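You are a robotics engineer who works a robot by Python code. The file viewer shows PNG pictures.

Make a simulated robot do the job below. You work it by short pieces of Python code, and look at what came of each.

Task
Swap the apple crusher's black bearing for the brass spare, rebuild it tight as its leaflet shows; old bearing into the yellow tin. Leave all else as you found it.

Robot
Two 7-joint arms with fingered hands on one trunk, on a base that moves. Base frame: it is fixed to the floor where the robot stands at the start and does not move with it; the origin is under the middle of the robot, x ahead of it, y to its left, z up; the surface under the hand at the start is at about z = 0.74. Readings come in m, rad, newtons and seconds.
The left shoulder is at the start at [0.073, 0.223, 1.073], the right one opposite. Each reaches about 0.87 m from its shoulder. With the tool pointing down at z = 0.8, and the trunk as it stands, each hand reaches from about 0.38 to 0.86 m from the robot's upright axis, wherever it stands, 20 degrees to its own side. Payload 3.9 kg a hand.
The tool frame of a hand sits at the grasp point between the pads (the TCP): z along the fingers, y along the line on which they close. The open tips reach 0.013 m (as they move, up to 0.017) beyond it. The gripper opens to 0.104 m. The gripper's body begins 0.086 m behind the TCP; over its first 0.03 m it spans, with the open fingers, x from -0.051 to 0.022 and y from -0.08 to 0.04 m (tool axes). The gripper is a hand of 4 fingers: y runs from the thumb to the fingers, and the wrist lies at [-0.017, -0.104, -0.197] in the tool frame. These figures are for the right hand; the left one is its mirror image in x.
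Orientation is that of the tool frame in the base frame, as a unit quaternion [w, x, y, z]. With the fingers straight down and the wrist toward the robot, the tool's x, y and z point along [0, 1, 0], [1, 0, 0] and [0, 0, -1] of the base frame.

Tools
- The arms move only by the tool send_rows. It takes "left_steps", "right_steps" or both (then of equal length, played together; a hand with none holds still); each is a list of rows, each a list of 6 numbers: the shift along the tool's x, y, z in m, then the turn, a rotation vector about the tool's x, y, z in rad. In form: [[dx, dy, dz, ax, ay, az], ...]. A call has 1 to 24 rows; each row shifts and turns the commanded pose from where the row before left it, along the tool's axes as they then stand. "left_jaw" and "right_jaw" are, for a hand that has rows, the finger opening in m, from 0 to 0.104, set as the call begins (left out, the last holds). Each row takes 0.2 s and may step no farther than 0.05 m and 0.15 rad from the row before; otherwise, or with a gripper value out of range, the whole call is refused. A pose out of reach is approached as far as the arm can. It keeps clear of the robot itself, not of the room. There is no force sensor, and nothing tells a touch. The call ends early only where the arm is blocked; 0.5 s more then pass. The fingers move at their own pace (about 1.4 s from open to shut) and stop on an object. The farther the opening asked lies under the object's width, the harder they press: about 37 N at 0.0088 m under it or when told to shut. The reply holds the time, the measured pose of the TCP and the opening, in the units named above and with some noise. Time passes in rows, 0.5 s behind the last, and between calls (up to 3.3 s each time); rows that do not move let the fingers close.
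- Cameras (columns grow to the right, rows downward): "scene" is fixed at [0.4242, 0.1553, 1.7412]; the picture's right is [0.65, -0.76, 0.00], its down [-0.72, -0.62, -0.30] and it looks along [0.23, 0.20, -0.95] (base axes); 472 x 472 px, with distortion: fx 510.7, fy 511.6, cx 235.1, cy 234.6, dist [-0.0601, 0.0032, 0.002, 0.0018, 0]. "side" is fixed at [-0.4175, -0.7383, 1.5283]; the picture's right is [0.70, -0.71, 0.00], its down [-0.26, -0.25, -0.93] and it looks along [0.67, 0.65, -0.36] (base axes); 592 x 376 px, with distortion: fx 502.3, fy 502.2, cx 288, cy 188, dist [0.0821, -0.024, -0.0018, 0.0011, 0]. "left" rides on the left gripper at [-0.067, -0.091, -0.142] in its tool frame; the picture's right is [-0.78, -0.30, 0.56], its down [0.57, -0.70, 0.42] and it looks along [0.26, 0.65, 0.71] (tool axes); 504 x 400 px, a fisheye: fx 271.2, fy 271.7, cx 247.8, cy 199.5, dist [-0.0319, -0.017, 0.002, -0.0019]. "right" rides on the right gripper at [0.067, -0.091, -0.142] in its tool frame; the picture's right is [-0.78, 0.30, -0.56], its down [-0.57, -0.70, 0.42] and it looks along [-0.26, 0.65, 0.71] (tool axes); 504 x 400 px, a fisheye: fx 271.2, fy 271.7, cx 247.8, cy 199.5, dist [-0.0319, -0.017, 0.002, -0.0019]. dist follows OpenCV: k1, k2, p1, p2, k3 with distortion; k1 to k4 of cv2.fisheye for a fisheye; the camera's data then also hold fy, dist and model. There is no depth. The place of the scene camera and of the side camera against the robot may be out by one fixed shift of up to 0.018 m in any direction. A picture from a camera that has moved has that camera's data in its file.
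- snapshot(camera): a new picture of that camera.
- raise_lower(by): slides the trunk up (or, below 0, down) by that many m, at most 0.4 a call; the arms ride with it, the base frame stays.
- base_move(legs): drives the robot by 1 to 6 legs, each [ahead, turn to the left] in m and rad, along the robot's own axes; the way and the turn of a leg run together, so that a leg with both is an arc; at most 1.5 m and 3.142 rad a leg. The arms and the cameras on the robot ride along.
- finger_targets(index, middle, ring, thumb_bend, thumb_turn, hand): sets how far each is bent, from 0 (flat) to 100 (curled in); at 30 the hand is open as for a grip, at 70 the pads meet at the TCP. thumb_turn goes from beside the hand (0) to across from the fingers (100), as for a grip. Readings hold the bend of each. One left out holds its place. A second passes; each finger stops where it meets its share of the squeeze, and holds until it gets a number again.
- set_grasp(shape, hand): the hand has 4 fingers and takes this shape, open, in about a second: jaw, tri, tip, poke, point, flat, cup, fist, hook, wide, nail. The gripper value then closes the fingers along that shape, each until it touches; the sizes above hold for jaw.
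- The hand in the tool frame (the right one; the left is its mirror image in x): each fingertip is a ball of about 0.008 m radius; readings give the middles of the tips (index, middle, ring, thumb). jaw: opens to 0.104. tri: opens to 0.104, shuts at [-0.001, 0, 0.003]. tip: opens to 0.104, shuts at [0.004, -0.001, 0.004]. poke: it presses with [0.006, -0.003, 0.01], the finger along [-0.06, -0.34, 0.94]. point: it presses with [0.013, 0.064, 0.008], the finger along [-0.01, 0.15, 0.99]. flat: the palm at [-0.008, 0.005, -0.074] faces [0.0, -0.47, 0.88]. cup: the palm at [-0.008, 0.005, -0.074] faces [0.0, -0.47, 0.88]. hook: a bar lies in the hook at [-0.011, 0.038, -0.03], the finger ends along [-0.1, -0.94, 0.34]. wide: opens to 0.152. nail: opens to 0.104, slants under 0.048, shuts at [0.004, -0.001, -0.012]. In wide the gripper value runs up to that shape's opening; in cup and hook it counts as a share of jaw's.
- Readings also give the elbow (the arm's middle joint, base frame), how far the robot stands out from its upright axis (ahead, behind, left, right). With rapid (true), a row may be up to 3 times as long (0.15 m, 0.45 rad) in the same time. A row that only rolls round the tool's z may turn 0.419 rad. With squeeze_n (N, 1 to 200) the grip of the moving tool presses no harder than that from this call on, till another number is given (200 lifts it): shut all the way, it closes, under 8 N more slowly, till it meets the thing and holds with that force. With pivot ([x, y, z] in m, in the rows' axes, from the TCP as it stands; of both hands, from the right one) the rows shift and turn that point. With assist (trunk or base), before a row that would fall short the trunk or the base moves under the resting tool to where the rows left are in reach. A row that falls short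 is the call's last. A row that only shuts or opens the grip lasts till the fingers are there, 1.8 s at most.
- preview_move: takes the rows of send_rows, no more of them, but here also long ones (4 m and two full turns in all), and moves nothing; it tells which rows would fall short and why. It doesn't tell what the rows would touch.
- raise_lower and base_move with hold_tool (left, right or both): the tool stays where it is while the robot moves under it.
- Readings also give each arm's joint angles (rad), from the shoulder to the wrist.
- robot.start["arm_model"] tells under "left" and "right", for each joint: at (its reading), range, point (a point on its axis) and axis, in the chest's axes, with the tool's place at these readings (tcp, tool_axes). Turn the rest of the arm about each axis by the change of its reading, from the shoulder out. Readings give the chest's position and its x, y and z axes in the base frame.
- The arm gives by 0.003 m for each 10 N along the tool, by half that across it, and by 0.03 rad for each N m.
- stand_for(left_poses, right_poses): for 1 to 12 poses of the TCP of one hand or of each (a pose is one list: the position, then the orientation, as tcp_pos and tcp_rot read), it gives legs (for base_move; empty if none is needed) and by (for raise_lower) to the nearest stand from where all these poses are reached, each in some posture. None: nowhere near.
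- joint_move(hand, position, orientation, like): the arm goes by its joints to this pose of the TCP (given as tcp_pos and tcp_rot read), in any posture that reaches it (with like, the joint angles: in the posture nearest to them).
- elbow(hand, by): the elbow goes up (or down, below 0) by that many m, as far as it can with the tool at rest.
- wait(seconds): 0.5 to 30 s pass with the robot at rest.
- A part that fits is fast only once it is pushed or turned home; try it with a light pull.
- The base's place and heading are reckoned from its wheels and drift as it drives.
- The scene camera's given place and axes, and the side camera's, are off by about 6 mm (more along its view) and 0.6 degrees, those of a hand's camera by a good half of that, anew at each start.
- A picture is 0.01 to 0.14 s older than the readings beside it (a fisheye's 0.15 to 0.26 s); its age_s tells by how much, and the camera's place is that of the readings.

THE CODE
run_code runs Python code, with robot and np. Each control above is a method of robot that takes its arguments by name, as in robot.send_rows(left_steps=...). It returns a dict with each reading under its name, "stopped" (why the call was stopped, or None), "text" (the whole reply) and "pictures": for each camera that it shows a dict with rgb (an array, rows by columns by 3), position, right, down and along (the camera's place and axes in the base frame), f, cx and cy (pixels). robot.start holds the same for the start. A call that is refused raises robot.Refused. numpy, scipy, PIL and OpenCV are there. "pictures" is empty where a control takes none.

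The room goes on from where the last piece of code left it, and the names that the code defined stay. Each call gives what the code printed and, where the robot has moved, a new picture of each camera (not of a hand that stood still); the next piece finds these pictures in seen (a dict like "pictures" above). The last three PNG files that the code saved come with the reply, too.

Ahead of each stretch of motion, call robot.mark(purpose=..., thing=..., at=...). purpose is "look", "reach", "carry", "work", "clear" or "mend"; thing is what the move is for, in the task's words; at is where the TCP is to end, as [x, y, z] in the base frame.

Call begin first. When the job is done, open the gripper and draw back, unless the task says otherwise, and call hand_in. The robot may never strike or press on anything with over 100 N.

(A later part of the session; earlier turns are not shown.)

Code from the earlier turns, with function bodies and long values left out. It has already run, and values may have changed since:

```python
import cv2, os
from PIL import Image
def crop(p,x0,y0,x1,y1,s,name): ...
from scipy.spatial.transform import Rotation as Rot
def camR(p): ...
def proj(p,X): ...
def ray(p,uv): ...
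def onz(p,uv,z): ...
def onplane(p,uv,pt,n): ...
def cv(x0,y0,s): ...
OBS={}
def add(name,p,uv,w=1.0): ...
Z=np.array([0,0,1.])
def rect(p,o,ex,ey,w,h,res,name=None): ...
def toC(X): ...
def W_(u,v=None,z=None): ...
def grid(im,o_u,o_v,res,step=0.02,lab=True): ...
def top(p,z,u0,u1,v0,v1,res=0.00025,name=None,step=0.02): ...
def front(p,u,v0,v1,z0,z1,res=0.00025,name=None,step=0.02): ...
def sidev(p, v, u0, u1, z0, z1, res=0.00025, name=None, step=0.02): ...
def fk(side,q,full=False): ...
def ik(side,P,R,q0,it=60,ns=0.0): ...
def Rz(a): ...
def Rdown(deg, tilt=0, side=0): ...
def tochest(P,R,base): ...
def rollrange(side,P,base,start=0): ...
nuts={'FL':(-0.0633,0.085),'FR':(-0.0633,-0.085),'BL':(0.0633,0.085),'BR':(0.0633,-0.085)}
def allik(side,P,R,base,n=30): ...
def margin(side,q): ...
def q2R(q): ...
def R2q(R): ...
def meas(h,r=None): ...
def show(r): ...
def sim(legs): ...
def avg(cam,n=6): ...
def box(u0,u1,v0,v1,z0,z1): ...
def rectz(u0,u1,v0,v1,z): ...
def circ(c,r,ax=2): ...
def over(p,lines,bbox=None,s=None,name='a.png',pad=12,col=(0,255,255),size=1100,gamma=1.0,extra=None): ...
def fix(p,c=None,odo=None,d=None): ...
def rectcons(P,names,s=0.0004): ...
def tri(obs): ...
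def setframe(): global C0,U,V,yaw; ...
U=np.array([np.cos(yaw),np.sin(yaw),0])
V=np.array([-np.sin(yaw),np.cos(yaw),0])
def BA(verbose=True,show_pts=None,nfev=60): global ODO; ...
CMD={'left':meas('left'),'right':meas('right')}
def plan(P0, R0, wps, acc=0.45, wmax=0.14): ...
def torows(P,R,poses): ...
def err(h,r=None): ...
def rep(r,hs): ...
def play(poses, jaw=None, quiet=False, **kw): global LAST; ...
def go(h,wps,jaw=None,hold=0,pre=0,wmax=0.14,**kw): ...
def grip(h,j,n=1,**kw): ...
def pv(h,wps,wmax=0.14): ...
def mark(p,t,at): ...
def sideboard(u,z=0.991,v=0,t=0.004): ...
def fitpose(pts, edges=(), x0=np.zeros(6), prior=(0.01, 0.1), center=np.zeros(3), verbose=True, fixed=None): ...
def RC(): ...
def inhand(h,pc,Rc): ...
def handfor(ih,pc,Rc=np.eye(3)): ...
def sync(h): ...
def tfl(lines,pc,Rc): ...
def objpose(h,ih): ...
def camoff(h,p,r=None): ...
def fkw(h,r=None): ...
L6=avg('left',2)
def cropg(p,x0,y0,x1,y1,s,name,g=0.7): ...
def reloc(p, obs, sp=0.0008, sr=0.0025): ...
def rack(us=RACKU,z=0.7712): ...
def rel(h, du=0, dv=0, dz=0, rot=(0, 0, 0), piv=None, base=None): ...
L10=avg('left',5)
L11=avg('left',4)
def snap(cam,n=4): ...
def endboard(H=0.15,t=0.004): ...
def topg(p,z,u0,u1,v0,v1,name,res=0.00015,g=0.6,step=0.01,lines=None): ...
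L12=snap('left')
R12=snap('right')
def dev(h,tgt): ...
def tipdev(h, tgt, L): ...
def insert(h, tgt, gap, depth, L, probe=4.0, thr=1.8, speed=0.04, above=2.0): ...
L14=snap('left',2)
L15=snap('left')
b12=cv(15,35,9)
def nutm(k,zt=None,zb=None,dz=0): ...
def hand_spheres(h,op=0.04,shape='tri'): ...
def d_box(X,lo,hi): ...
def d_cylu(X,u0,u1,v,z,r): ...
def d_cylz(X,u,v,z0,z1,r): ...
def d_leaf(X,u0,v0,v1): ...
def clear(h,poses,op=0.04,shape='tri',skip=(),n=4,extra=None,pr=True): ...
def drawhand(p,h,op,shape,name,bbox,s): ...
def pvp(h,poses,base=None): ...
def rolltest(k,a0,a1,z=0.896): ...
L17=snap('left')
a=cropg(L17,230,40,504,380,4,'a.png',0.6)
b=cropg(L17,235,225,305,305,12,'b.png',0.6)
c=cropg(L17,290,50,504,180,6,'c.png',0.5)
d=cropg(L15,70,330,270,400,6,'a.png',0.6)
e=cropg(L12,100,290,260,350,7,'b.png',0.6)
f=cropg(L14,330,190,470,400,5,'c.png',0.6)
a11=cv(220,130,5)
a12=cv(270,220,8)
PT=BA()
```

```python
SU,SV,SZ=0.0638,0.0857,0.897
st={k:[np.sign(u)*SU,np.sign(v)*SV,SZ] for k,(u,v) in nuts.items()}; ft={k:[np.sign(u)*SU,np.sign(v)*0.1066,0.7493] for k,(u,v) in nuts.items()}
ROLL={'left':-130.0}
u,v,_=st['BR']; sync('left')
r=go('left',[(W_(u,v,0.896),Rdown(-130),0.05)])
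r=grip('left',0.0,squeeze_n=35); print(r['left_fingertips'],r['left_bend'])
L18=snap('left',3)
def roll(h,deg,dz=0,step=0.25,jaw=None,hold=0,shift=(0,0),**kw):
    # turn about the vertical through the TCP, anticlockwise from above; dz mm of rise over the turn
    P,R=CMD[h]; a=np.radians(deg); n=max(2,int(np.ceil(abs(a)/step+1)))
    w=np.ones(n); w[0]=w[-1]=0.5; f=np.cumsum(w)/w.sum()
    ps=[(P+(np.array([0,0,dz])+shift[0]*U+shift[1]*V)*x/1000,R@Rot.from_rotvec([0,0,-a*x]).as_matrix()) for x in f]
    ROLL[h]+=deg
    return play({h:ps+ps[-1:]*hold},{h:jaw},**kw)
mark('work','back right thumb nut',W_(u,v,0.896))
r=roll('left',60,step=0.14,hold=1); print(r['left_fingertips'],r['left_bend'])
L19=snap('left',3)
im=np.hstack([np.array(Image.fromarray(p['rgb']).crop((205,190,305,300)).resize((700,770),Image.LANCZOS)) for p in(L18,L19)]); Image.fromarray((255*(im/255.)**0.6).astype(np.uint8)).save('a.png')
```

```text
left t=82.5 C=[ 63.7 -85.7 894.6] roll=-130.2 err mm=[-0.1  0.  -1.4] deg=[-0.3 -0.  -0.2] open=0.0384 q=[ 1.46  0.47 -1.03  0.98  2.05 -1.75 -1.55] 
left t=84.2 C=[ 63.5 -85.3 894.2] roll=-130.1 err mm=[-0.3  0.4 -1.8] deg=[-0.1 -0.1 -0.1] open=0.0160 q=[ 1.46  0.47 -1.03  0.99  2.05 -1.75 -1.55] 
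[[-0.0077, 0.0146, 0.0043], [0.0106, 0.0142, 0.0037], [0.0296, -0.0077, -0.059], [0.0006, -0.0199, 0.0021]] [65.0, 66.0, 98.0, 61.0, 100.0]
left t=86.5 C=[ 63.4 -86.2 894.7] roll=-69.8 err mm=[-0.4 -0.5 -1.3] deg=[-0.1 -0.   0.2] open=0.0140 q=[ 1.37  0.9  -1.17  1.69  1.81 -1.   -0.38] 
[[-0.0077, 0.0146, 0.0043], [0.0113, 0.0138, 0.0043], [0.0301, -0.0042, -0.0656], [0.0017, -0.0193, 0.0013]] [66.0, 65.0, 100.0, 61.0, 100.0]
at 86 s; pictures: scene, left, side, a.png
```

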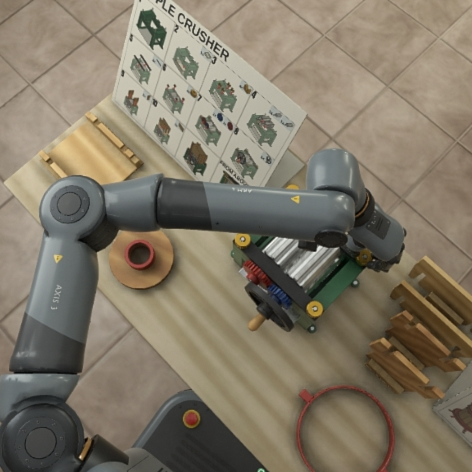

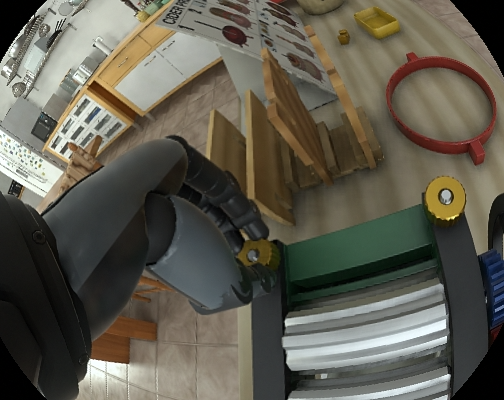

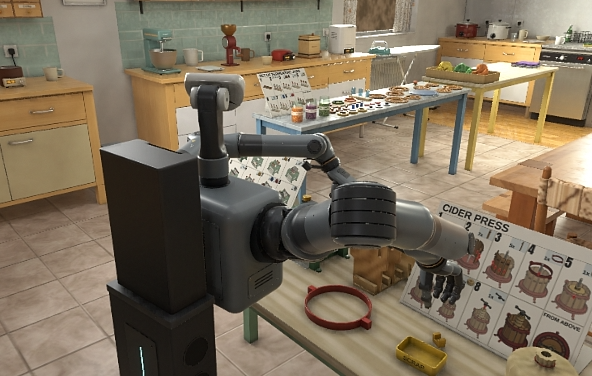

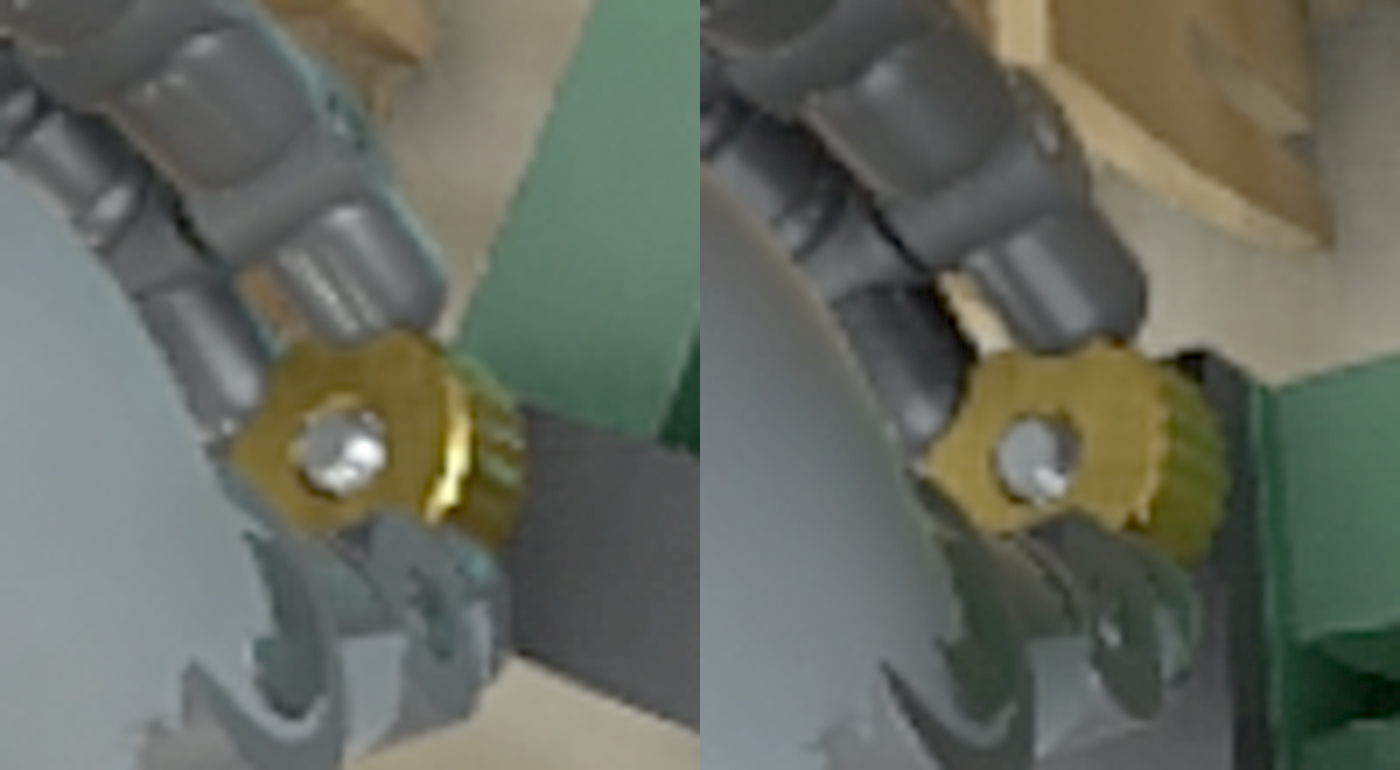

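```python
r=roll('left',180,step=0.25,hold=1); print(r['left_fingertips'],r['left_bend'])
L20=snap('left',3)
def strip(ps,bbox=(205,190,305,300),s=5,name='a.png',g=0.6):
    im=np.hstack([np.array(Image.fromarray(p['rgb']).crop(bbox).resize(((bbox[2]-bbox[0])*s,(bbox[3]-bbox[1])*s),Image.LANCZOS)) for p in ps]); Image.fromarray((255*(im/255.)**g).astype(np.uint8)).save(name)
strip([L18,L19,L20],(225,220,295,285),7)
```

```text
left t=89.7 C=[ 64.5 -84.2 896.3] roll=110.4 err mm=[0.7 1.5 0.3] deg=[0.2 0.  0.4] open=0.0137 q=[ 1.91  0.28 -1.78  1.14  1.92 -1.88  2.86] 
[[-0.0077, 0.0146, 0.0043], [0.0113, 0.0138, 0.0043], [0.0301, -0.0042, -0.0656], [-0.0006, -0.0175, 0.0024]] [65.0, 66.0, 100.0, 61.0, 100.0]
at 90 s; pictures: scene, left, side, a.png
```

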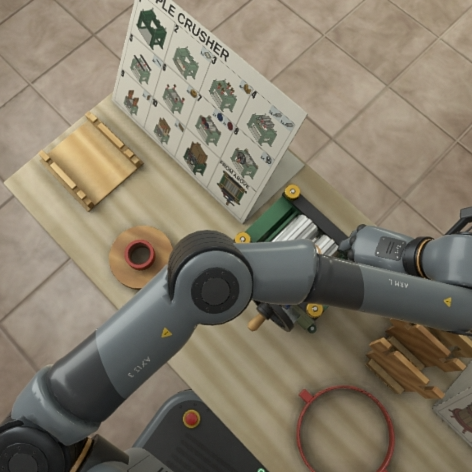

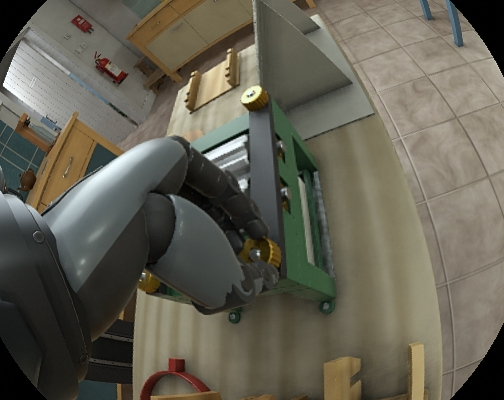

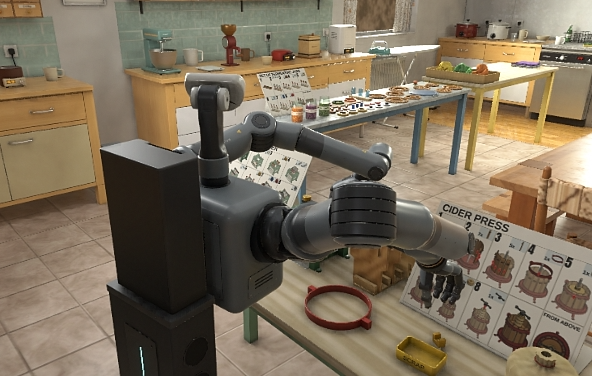

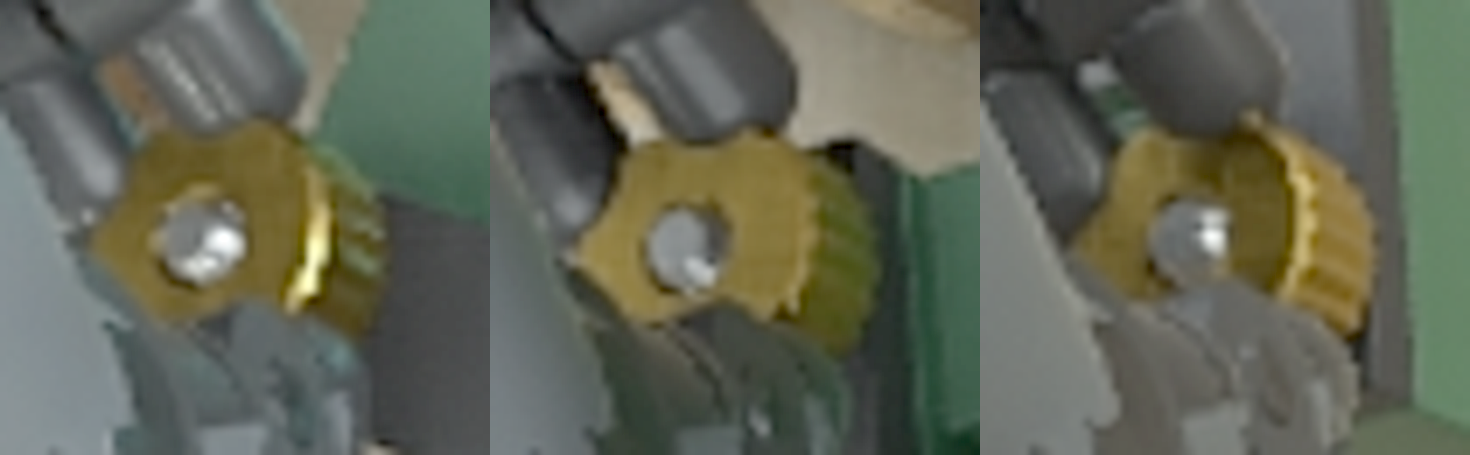

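```python
L20=snap('left',8)
a=cropg(L20,230,75,345,320,5,'a.png',0.55); b=cropg(L20,262,125,312,225,12,'b.png',0.5); c=cropg(L20,232,225,292,285,16,'c.png',0.6)
```

```text
at 90 s; pictures: a.png, b.png, c.png
```

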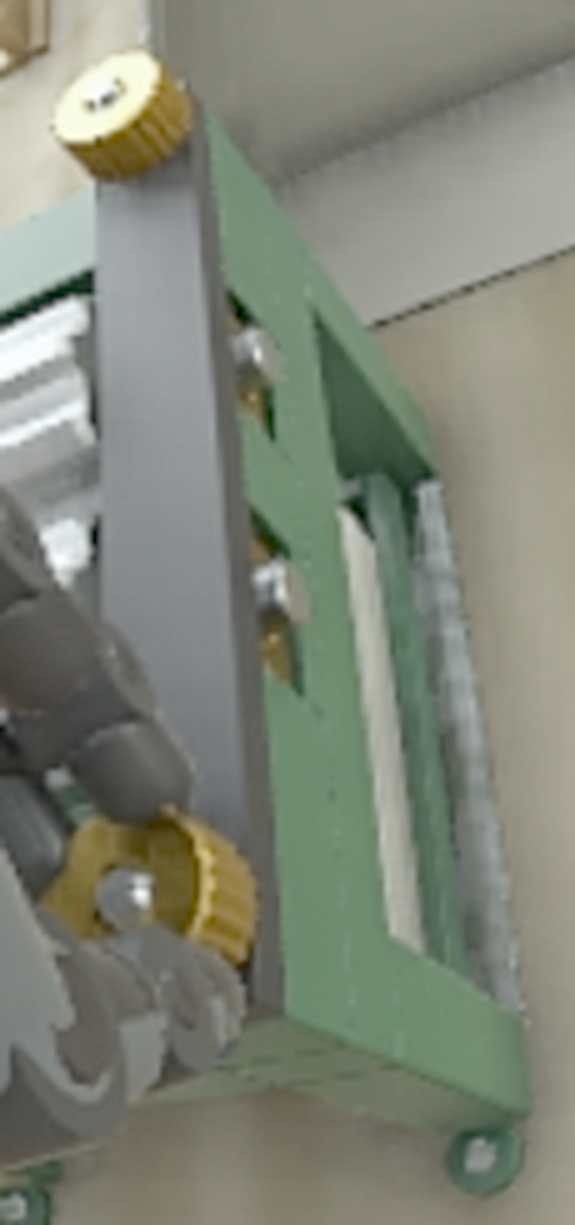

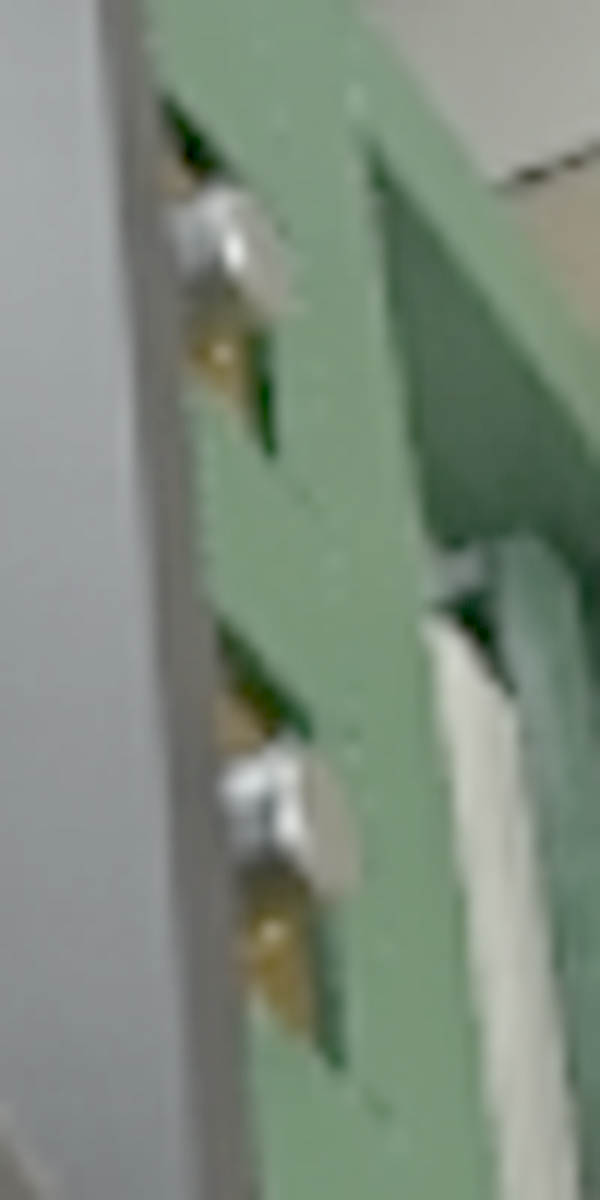

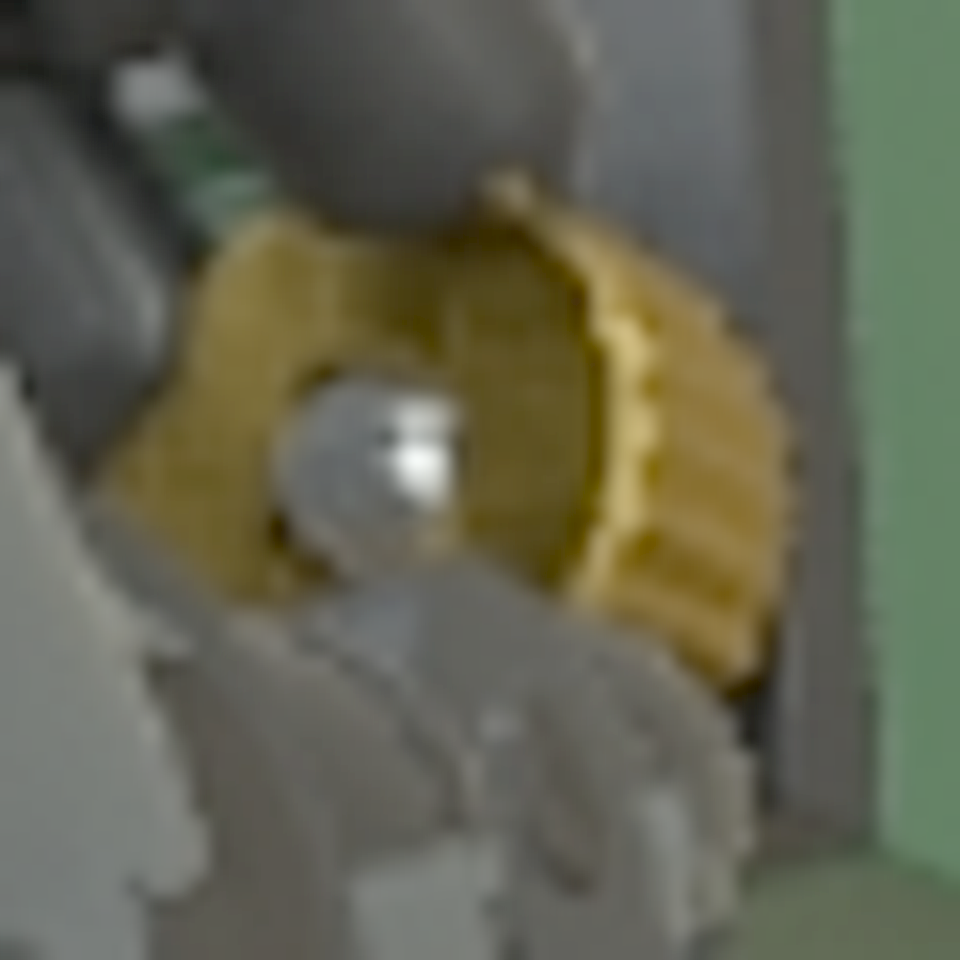

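```python
def drawtips(p,tips,bbox,s,name,PR=None,g=0.6,lines=None,rad=0.008):
    P,R=PR or p['tcp']; q=fix(p); x0,y0,x1,y1=bbox
    im=np.array(Image.fromarray(p['rgb']).crop(bbox).resize(((x1-x0)*s,(y1-y0)*s),Image.LANCZOS)); im=(255*(im/255.)**g).astype(np.uint8)
    for t in tips:
        X=P+R@np.array(t); d=X-q['position']; d/=np.linalg.norm(d); e1=np.cross(d,Z); e1/=np.linalg.norm(e1); e2=np.cross(d,e1); th=np.linspace(0,2*np.pi,33)
        uv=proj(q,X+rad*(np.outer(np.cos(th),e1)+np.outer(np.sin(th),e2)))
        cv2.polylines(im,[np.round(((uv-[x0,y0]+0.5)*s-0.5)*16).astype(np.int32)],False,(0,255,255),1,cv2.LINE_AA,4)
    for l in lines or []: cv2.polylines(im,[np.round(((proj(q,W_(l))-[x0,y0]+0.5)*s-0.5)*16).astype(np.int32)],False,(255,0,255),1,cv2.LINE_AA,4)
    Image.fromarray(im).save(name)
drawtips(L17,[[-0.0087,0.0265,0.0035],[0.0109,0.0267,0.0038],[0.0004,-0.0281,0.003]],(200,185,305,320),8,'a.png',lines=nutm('BR'))
drawtips(L20,r['left_fingertips'],(205,195,305,310),9,'b.png',lines=nutm('BR'))
p=dict(L6); drawtips(p,[[0.0081,0.0245,0.0035],[-0.0113,0.025,0.0052],[0.0004,-0.0263,0.003]],(370,0,470,80),12,'c.png',PR=(W_(0.0425,-0.001,0.9712)+[-0.0021,-0.0003,0],Rdown(4.2)))
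```

```text
at 90 s; pictures: a.png, b.png, c.png
```

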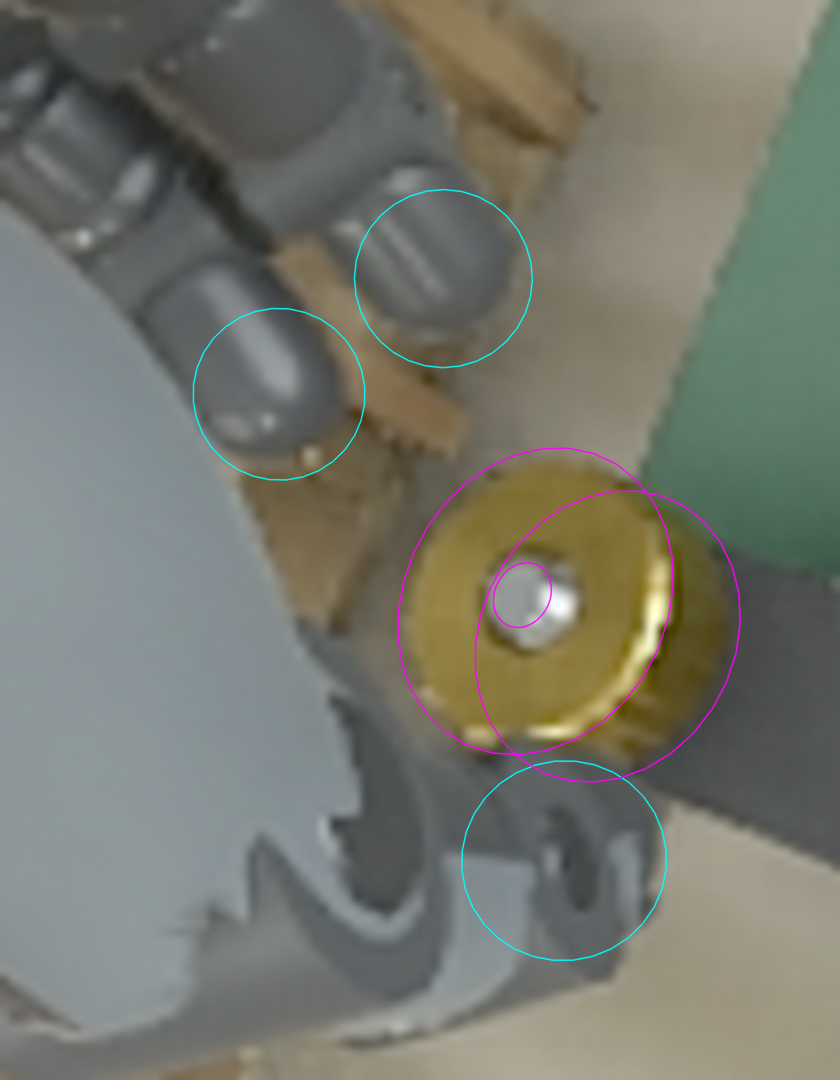

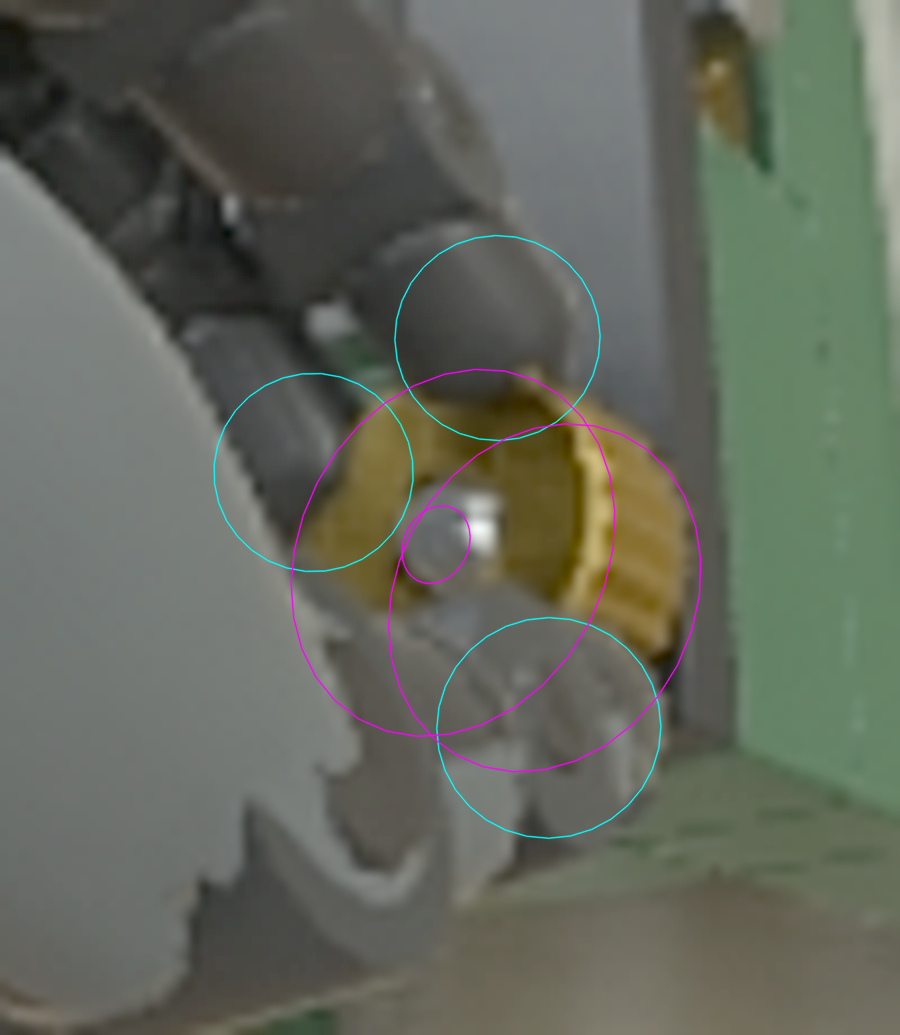

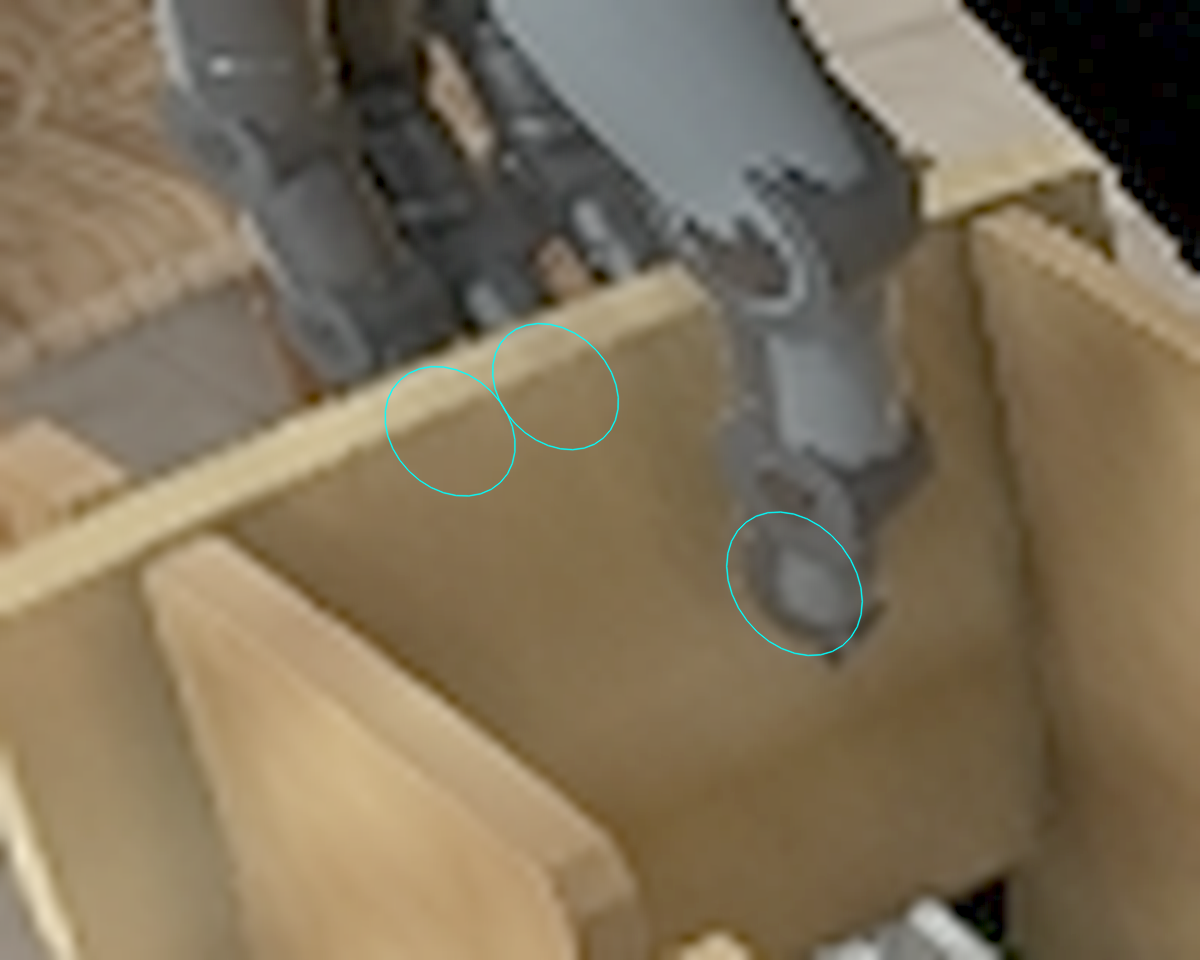

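```python
r=roll('left',6,hold=2); print(r['left_fingertips'])
L21=snap('left',8)
strip([L20,L21],(250,230,290,280),18)
```

```text
left t=90.5 C=[ 64.7 -84.1 896.4] roll=116.5 err mm=[0.9 1.6 0.4] deg=[ 0.2 -0.2  0.5] open=0.0137 q=[ 1.92  0.24 -1.82  1.06  2.01 -1.89  2.91] 
[[-0.0077, 0.0146, 0.0043], [0.0113, 0.0138, 0.0043], [0.0301, -0.0042, -0.0656], [0.0006, -0.0183, 0.0022]]
at 91 s; pictures: scene, left, side, a.png
```

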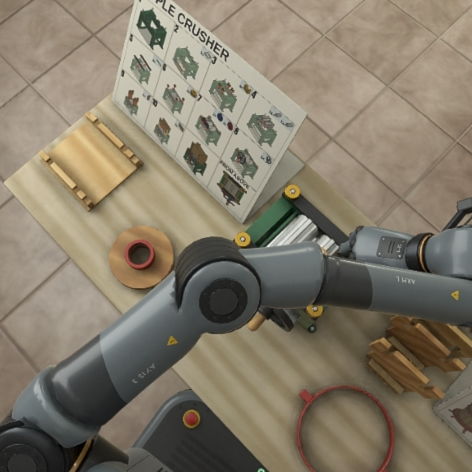

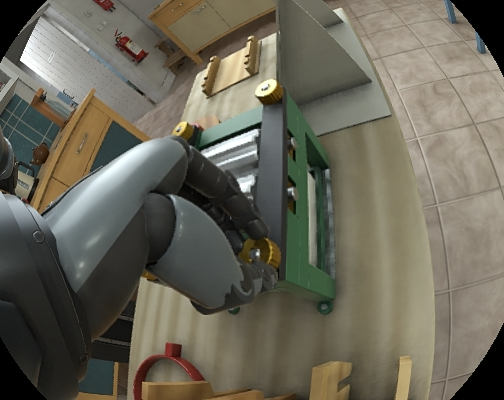

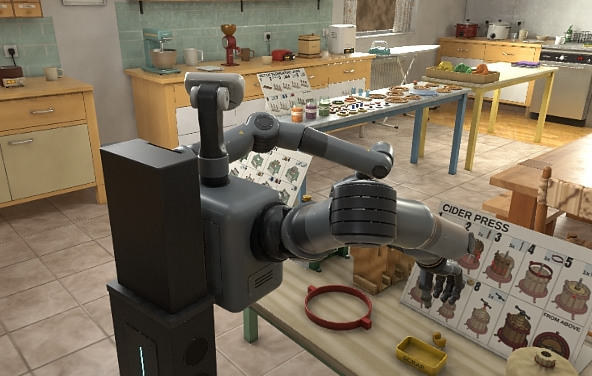

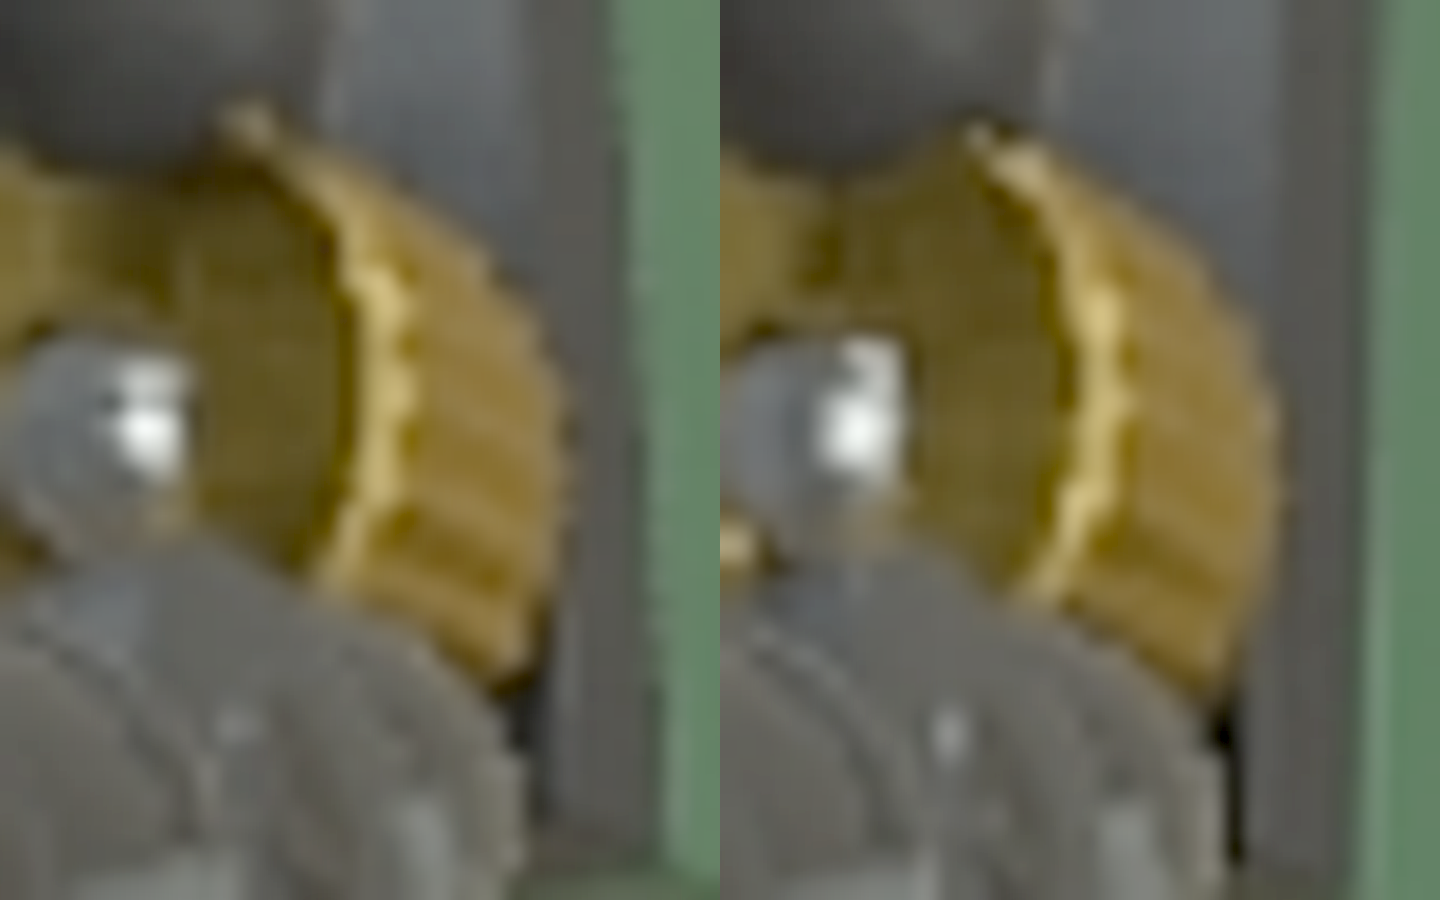

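```python
r=go('left',[(*rel('left',dz=4),0.02)],hold=2); print(r['left_fingertips'])
L22=snap('left',8)
strip([L21,L22],(230,220,295,290),11)
```

```text
left t=91.2 C=[ 64.7 -84.3 896.7] roll=116.4 err mm=[ 0.9  1.4 -3.3] deg=[ 0.3 -0.2  0.4] open=0.0136 q=[ 1.95  0.23 -1.86  1.05  2.04 -1.87  2.9 ] 
[[-0.0074, 0.0147, 0.0046], [0.0113, 0.0138, 0.0043], [0.0301, -0.0042, -0.0656], [0.0006, -0.0183, 0.0022]]
at 91 s; pictures: scene, side, a.png
```

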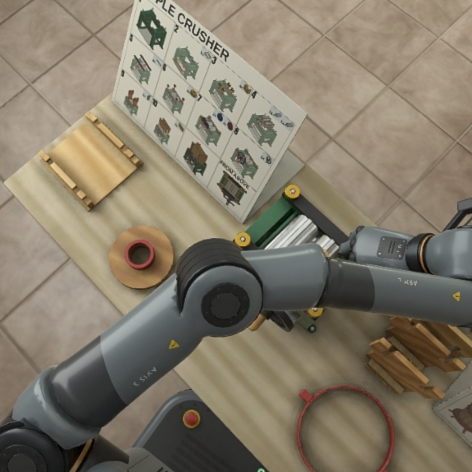

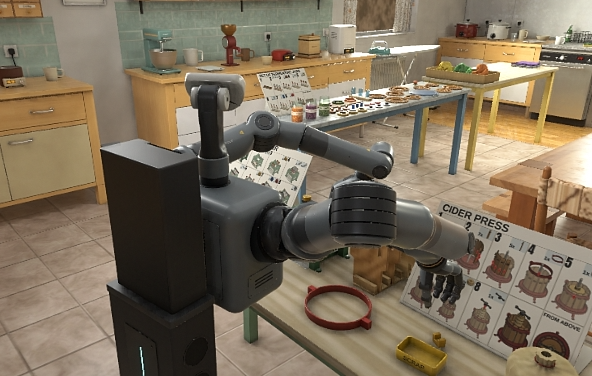

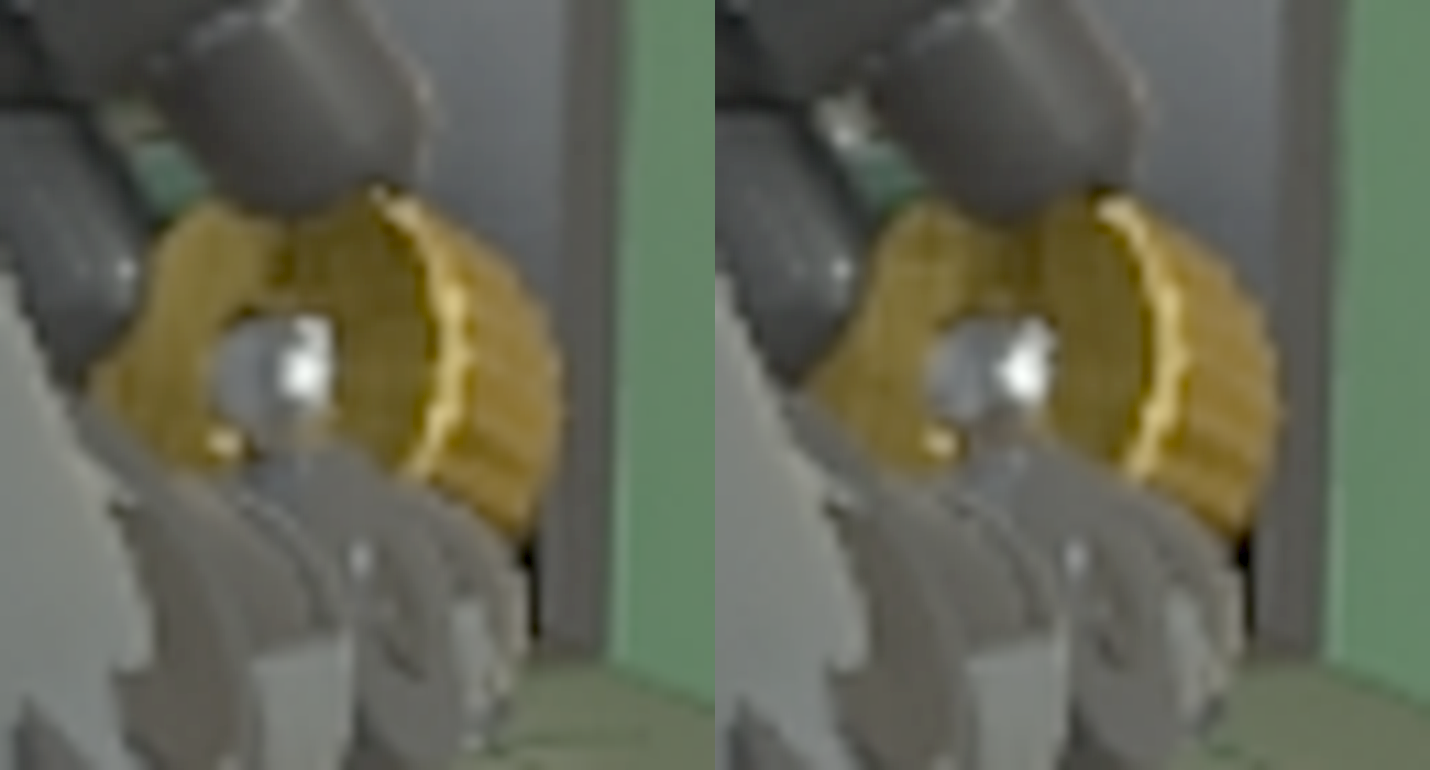

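```python
def nutstroke(k,a0,a1,z,pull=3.0,sq=35,op=0.037,opened=False):
    h='left'; u,v,_=st[k]
    if not opened: grip(h,op,quiet=True)
    if abs(ROLL[h]-a0)>1: roll(h,a0-ROLL[h],step=0.36,quiet=True)
    P,R=meas(h); d=(W_(u,v,z)-P)
    if np.linalg.norm(d)>0.0012:
        go(h,[(CMD[h][0]+d,None,0.03)],quiet=True)
    r=grip(h,0.0,squeeze_n=sq)
    z0=err(h)[0][2]
    P,R=CMD[h]; a=np.radians(a1-a0); n=int(np.ceil(abs(a)/0.26+1)); w=np.ones(n); w[0]=w[-1]=0.5; f=np.cumsum(w)/w.sum()
    ps=[(P,R@Rot.from_rotvec([0,0,-a*x]).as_matrix()) for x in f]; ROLL[h]=a1
    if pull: ps+=[(P+[0,0,pull/2000],ps[-1][1]),(P+[0,0,pull/1000],ps[-1][1])]
    r=play({h:ps+ps[-1:]}); print(r['left_fingertips'])
    return r
r=grip('left',0.037); 
r=go('left',[(*rel('left',dz=-4),0.03)],quiet=True)
r=nutstroke('BR',-130,110,0.8945,opened=True)
L23=snap('left',6)
strip([L20,L23],(230,220,295,290),11)
```

```text
left t=92.5 C=[ 64.  -86.1 900.5] roll=116.0 err mm=[ 0.2 -0.4  0.5] deg=[ 0.  -0.1  0. ] open=0.0374 q=[ 1.95  0.23 -1.85  1.06  2.04 -1.87  2.89] 
left t=98.2 C=[ 64.7 -83.8 894.1] roll=-129.7 err mm=[-0.1  0.  -0.4] deg=[0.2 0.2 0.3] open=0.0198 q=[ 1.54  0.49 -1.21  0.96  2.21 -1.68 -1.6 ] 
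left t=102.6 C=[ 63.  -85.  895.6] roll=110.1 err mm=[-1.7 -1.2 -1.9] deg=[ 0.4 -0.   0.1] open=0.0147 q=[ 2.02  0.23 -1.95  1.13  2.09 -1.78  2.8 ] 
[[-0.0078, 0.0159, 0.0027], [0.0103, 0.0139, 0.0029], [0.0303, -0.0056, -0.0641], [0.001, -0.0172, 0.0026]]
at 103 s; pictures: scene, left, side, a.png
```

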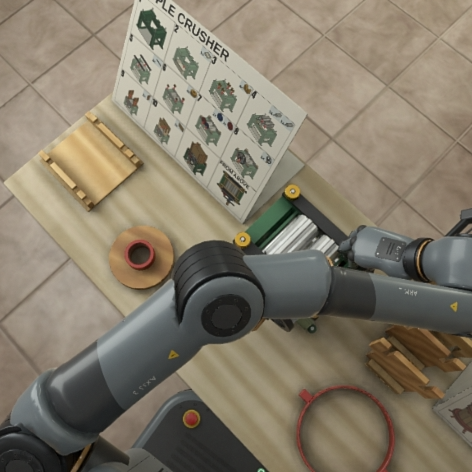

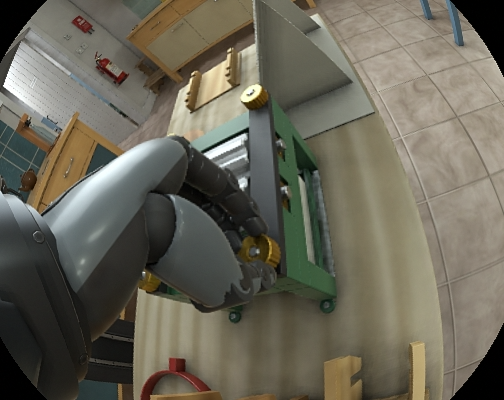

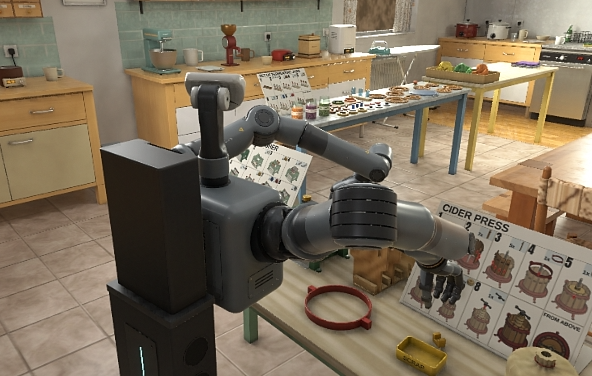

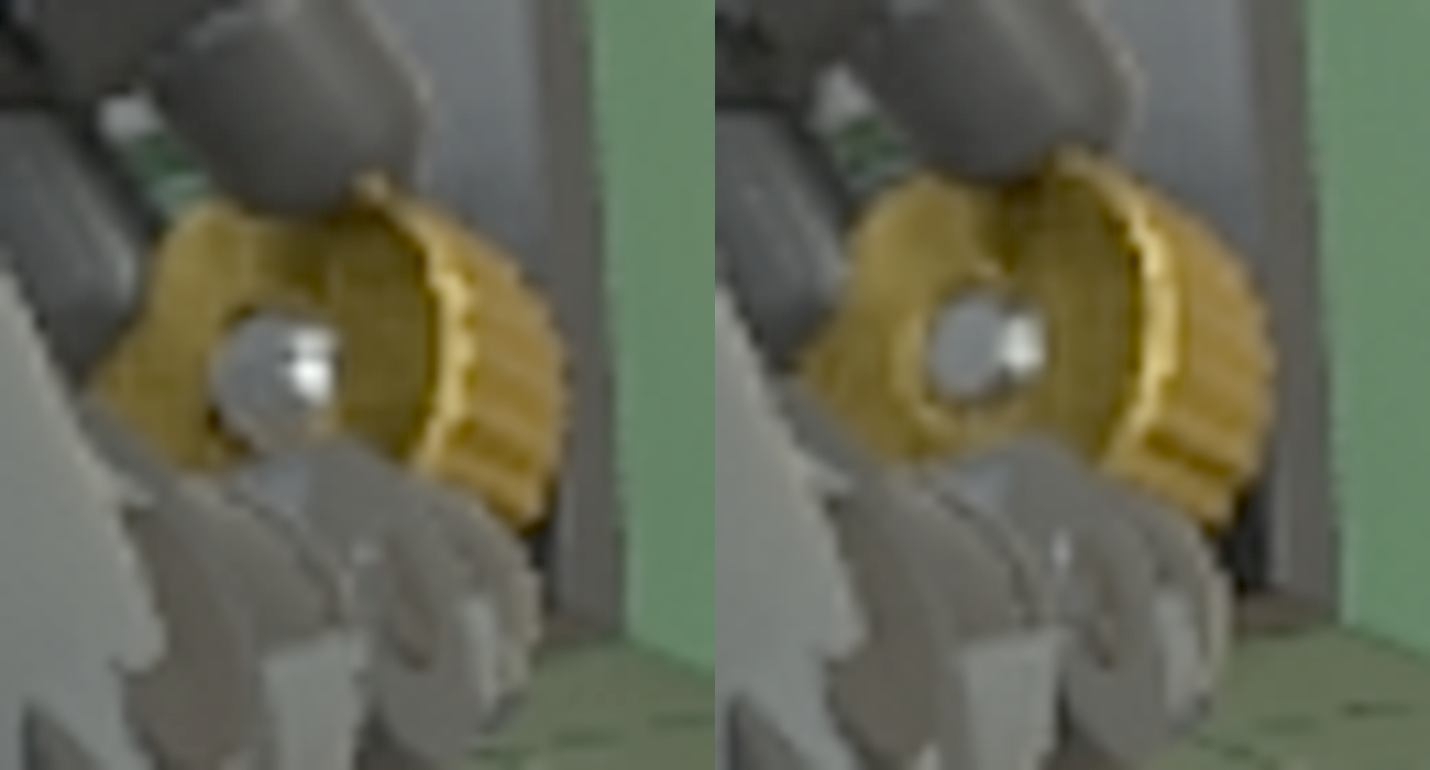

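```python
def nutstroke(k,a0,a1,z,pull=3.0,sq=25,op=0.037,opened=False):
    h='left'; u,v,_=st[k]
    if not opened:
        # open while easing the pull, then wind back in the same call
        P,R=CMD[h]; P1=np.array([P[0],P[1],P[2]-PULL[0]/1000]); a=np.radians(a0-ROLL[h]); n=int(np.ceil(abs(a)/0.37+1)); w=np.ones(n); w[0]=w[-1]=0.5; f=np.cumsum(w)/w.sum()
        ps=[((P+P1)/2,R),(P1,R),(P1,R)]+[(P1,R@Rot.from_rotvec([0,0,-a*x]).as_matrix()) for x in f]
        play({h:ps},{h:op},quiet=True); ROLL[h]=a0
    P,R=meas(h); d=(W_(u,v,z)-P)
    if np.linalg.norm(d)>0.002:
        go(h,[(CMD[h][0]+d*0.8,None,0.03)],quiet=True)
    r=grip(h,0.0,squeeze_n=sq)
    P,R=CMD[h]; a=np.radians(a1-a0); n=int(np.ceil(abs(a)/0.3+1)); w=np.ones(n); w[0]=w[-1]=0.5; f=np.cumsum(w)/w.sum()
    ps=[(P,R@Rot.from_rotvec([0,0,-a*x]).as_matrix()) for x in f]; ROLL[h]=a1
    if pull: ps+=[(P+[0,0,pull/2000],ps[-1][1]),(P+[0,0,pull/1000],ps[-1][1])]
    PULL[0]=pull-0.8
    r=play({h:ps+ps[-1:]}); print(r['left_fingertips'])
    return r
PULL=[2.0]
r=nutstroke('BR',-140,110,0.8955,pull=4)
L24=snap('left',6)
strip([L20,L23,L24],(230,220,295,290),7)
```

```text
left t=108.1 C=[ 64.  -84.8 896.2] roll=-139.7 err mm=[-0.7 -1.   0.7] deg=[0.1 0.2 0.3] open=0.0203 q=[ 1.61  0.41 -1.28  0.82  2.25 -1.79 -1.78] 
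left t=112.2 C=[ 64.  -84.7 897.8] roll=111.0 err mm=[-0.7 -0.9 -1.7] deg=[ 0.2 -0.1  1. ] open=0.0161 q=[ 2.04  0.22 -1.98  1.11  2.13 -1.77  2.8 ] 
[[-0.0076, 0.015, 0.004], [0.0119, 0.0145, 0.002], [0.0303, -0.0059, -0.0636], [-0.0003, -0.0189, 0.0019]]
at 112 s; pictures: scene, side, a.png
```

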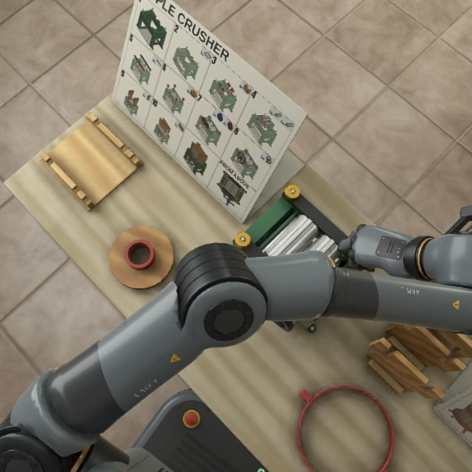

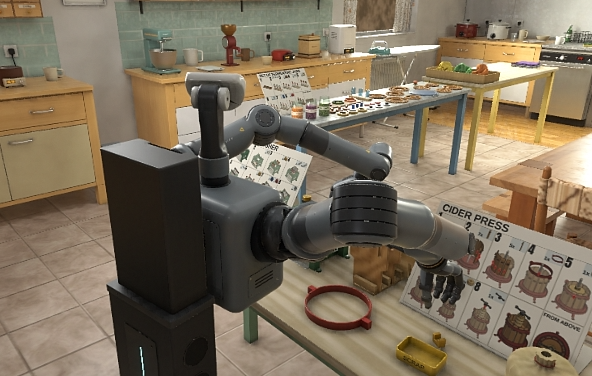

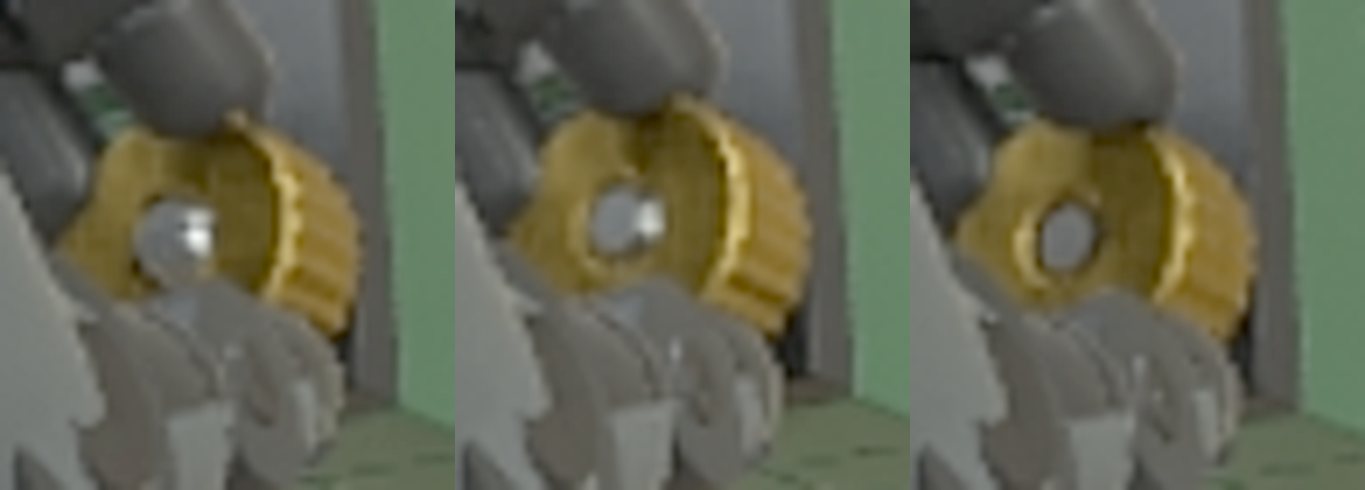

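```python
pics=[L24]
for i in range(2):
    z=0.8968+0.0013*i
    PULL[0]=4-1.3
    r=nutstroke('BR',-135,110,z,pull=4.5)
    pics.append(snap('left',4))
    if err('left')[0][2]>-0.8: print('free?'); break
strip(pics,(230,220,295,290),7)
```

```text
left t=117.3 C=[ 64.  -84.4 896.9] roll=-134.6 err mm=[-0.7 -0.6  0.1] deg=[-0.1  0.1  0.4] open=0.0210 q=[ 1.6   0.46 -1.27  0.88  2.26 -1.73 -1.7 ] 
left t=121.3 C=[ 63.7 -85.9 898.8] roll=110.3 err mm=[-1.  -2.2 -2.5] deg=[ 0.5 -0.   0.3] open=0.0165 q=[ 2.02  0.22 -1.96  1.12  2.1  -1.78  2.8 ] 
[[-0.0079, 0.0166, 0.004], [0.0116, 0.0144, 0.003], [0.0293, -0.0039, -0.0645], [0.0018, -0.0181, 0.0027]]
left t=127.3 C=[ 64.5 -85.  897.6] roll=-134.7 err mm=[-0.2 -1.2 -1. ] deg=[0.  0.1 0.3] open=0.0188 q=[ 1.61  0.46 -1.29  0.89  2.28 -1.73 -1.7 ] 
left t=131.4 C=[ 64.5 -85.3 899.4] roll=110.4 err mm=[-0.3 -1.5 -3.7] deg=[ 0.3 -0.2  0.4] open=0.0163 q=[ 2.04  0.23 -1.97  1.12  2.12 -1.78  2.79] 
[[-0.0076, 0.0146, 0.003], [0.0113, 0.0147, 0.0048], [0.0297, -0.0037, -0.0642], [0.0005, -0.0178, 0.0015]]
at 131 s; pictures: scene, side, a.png
```

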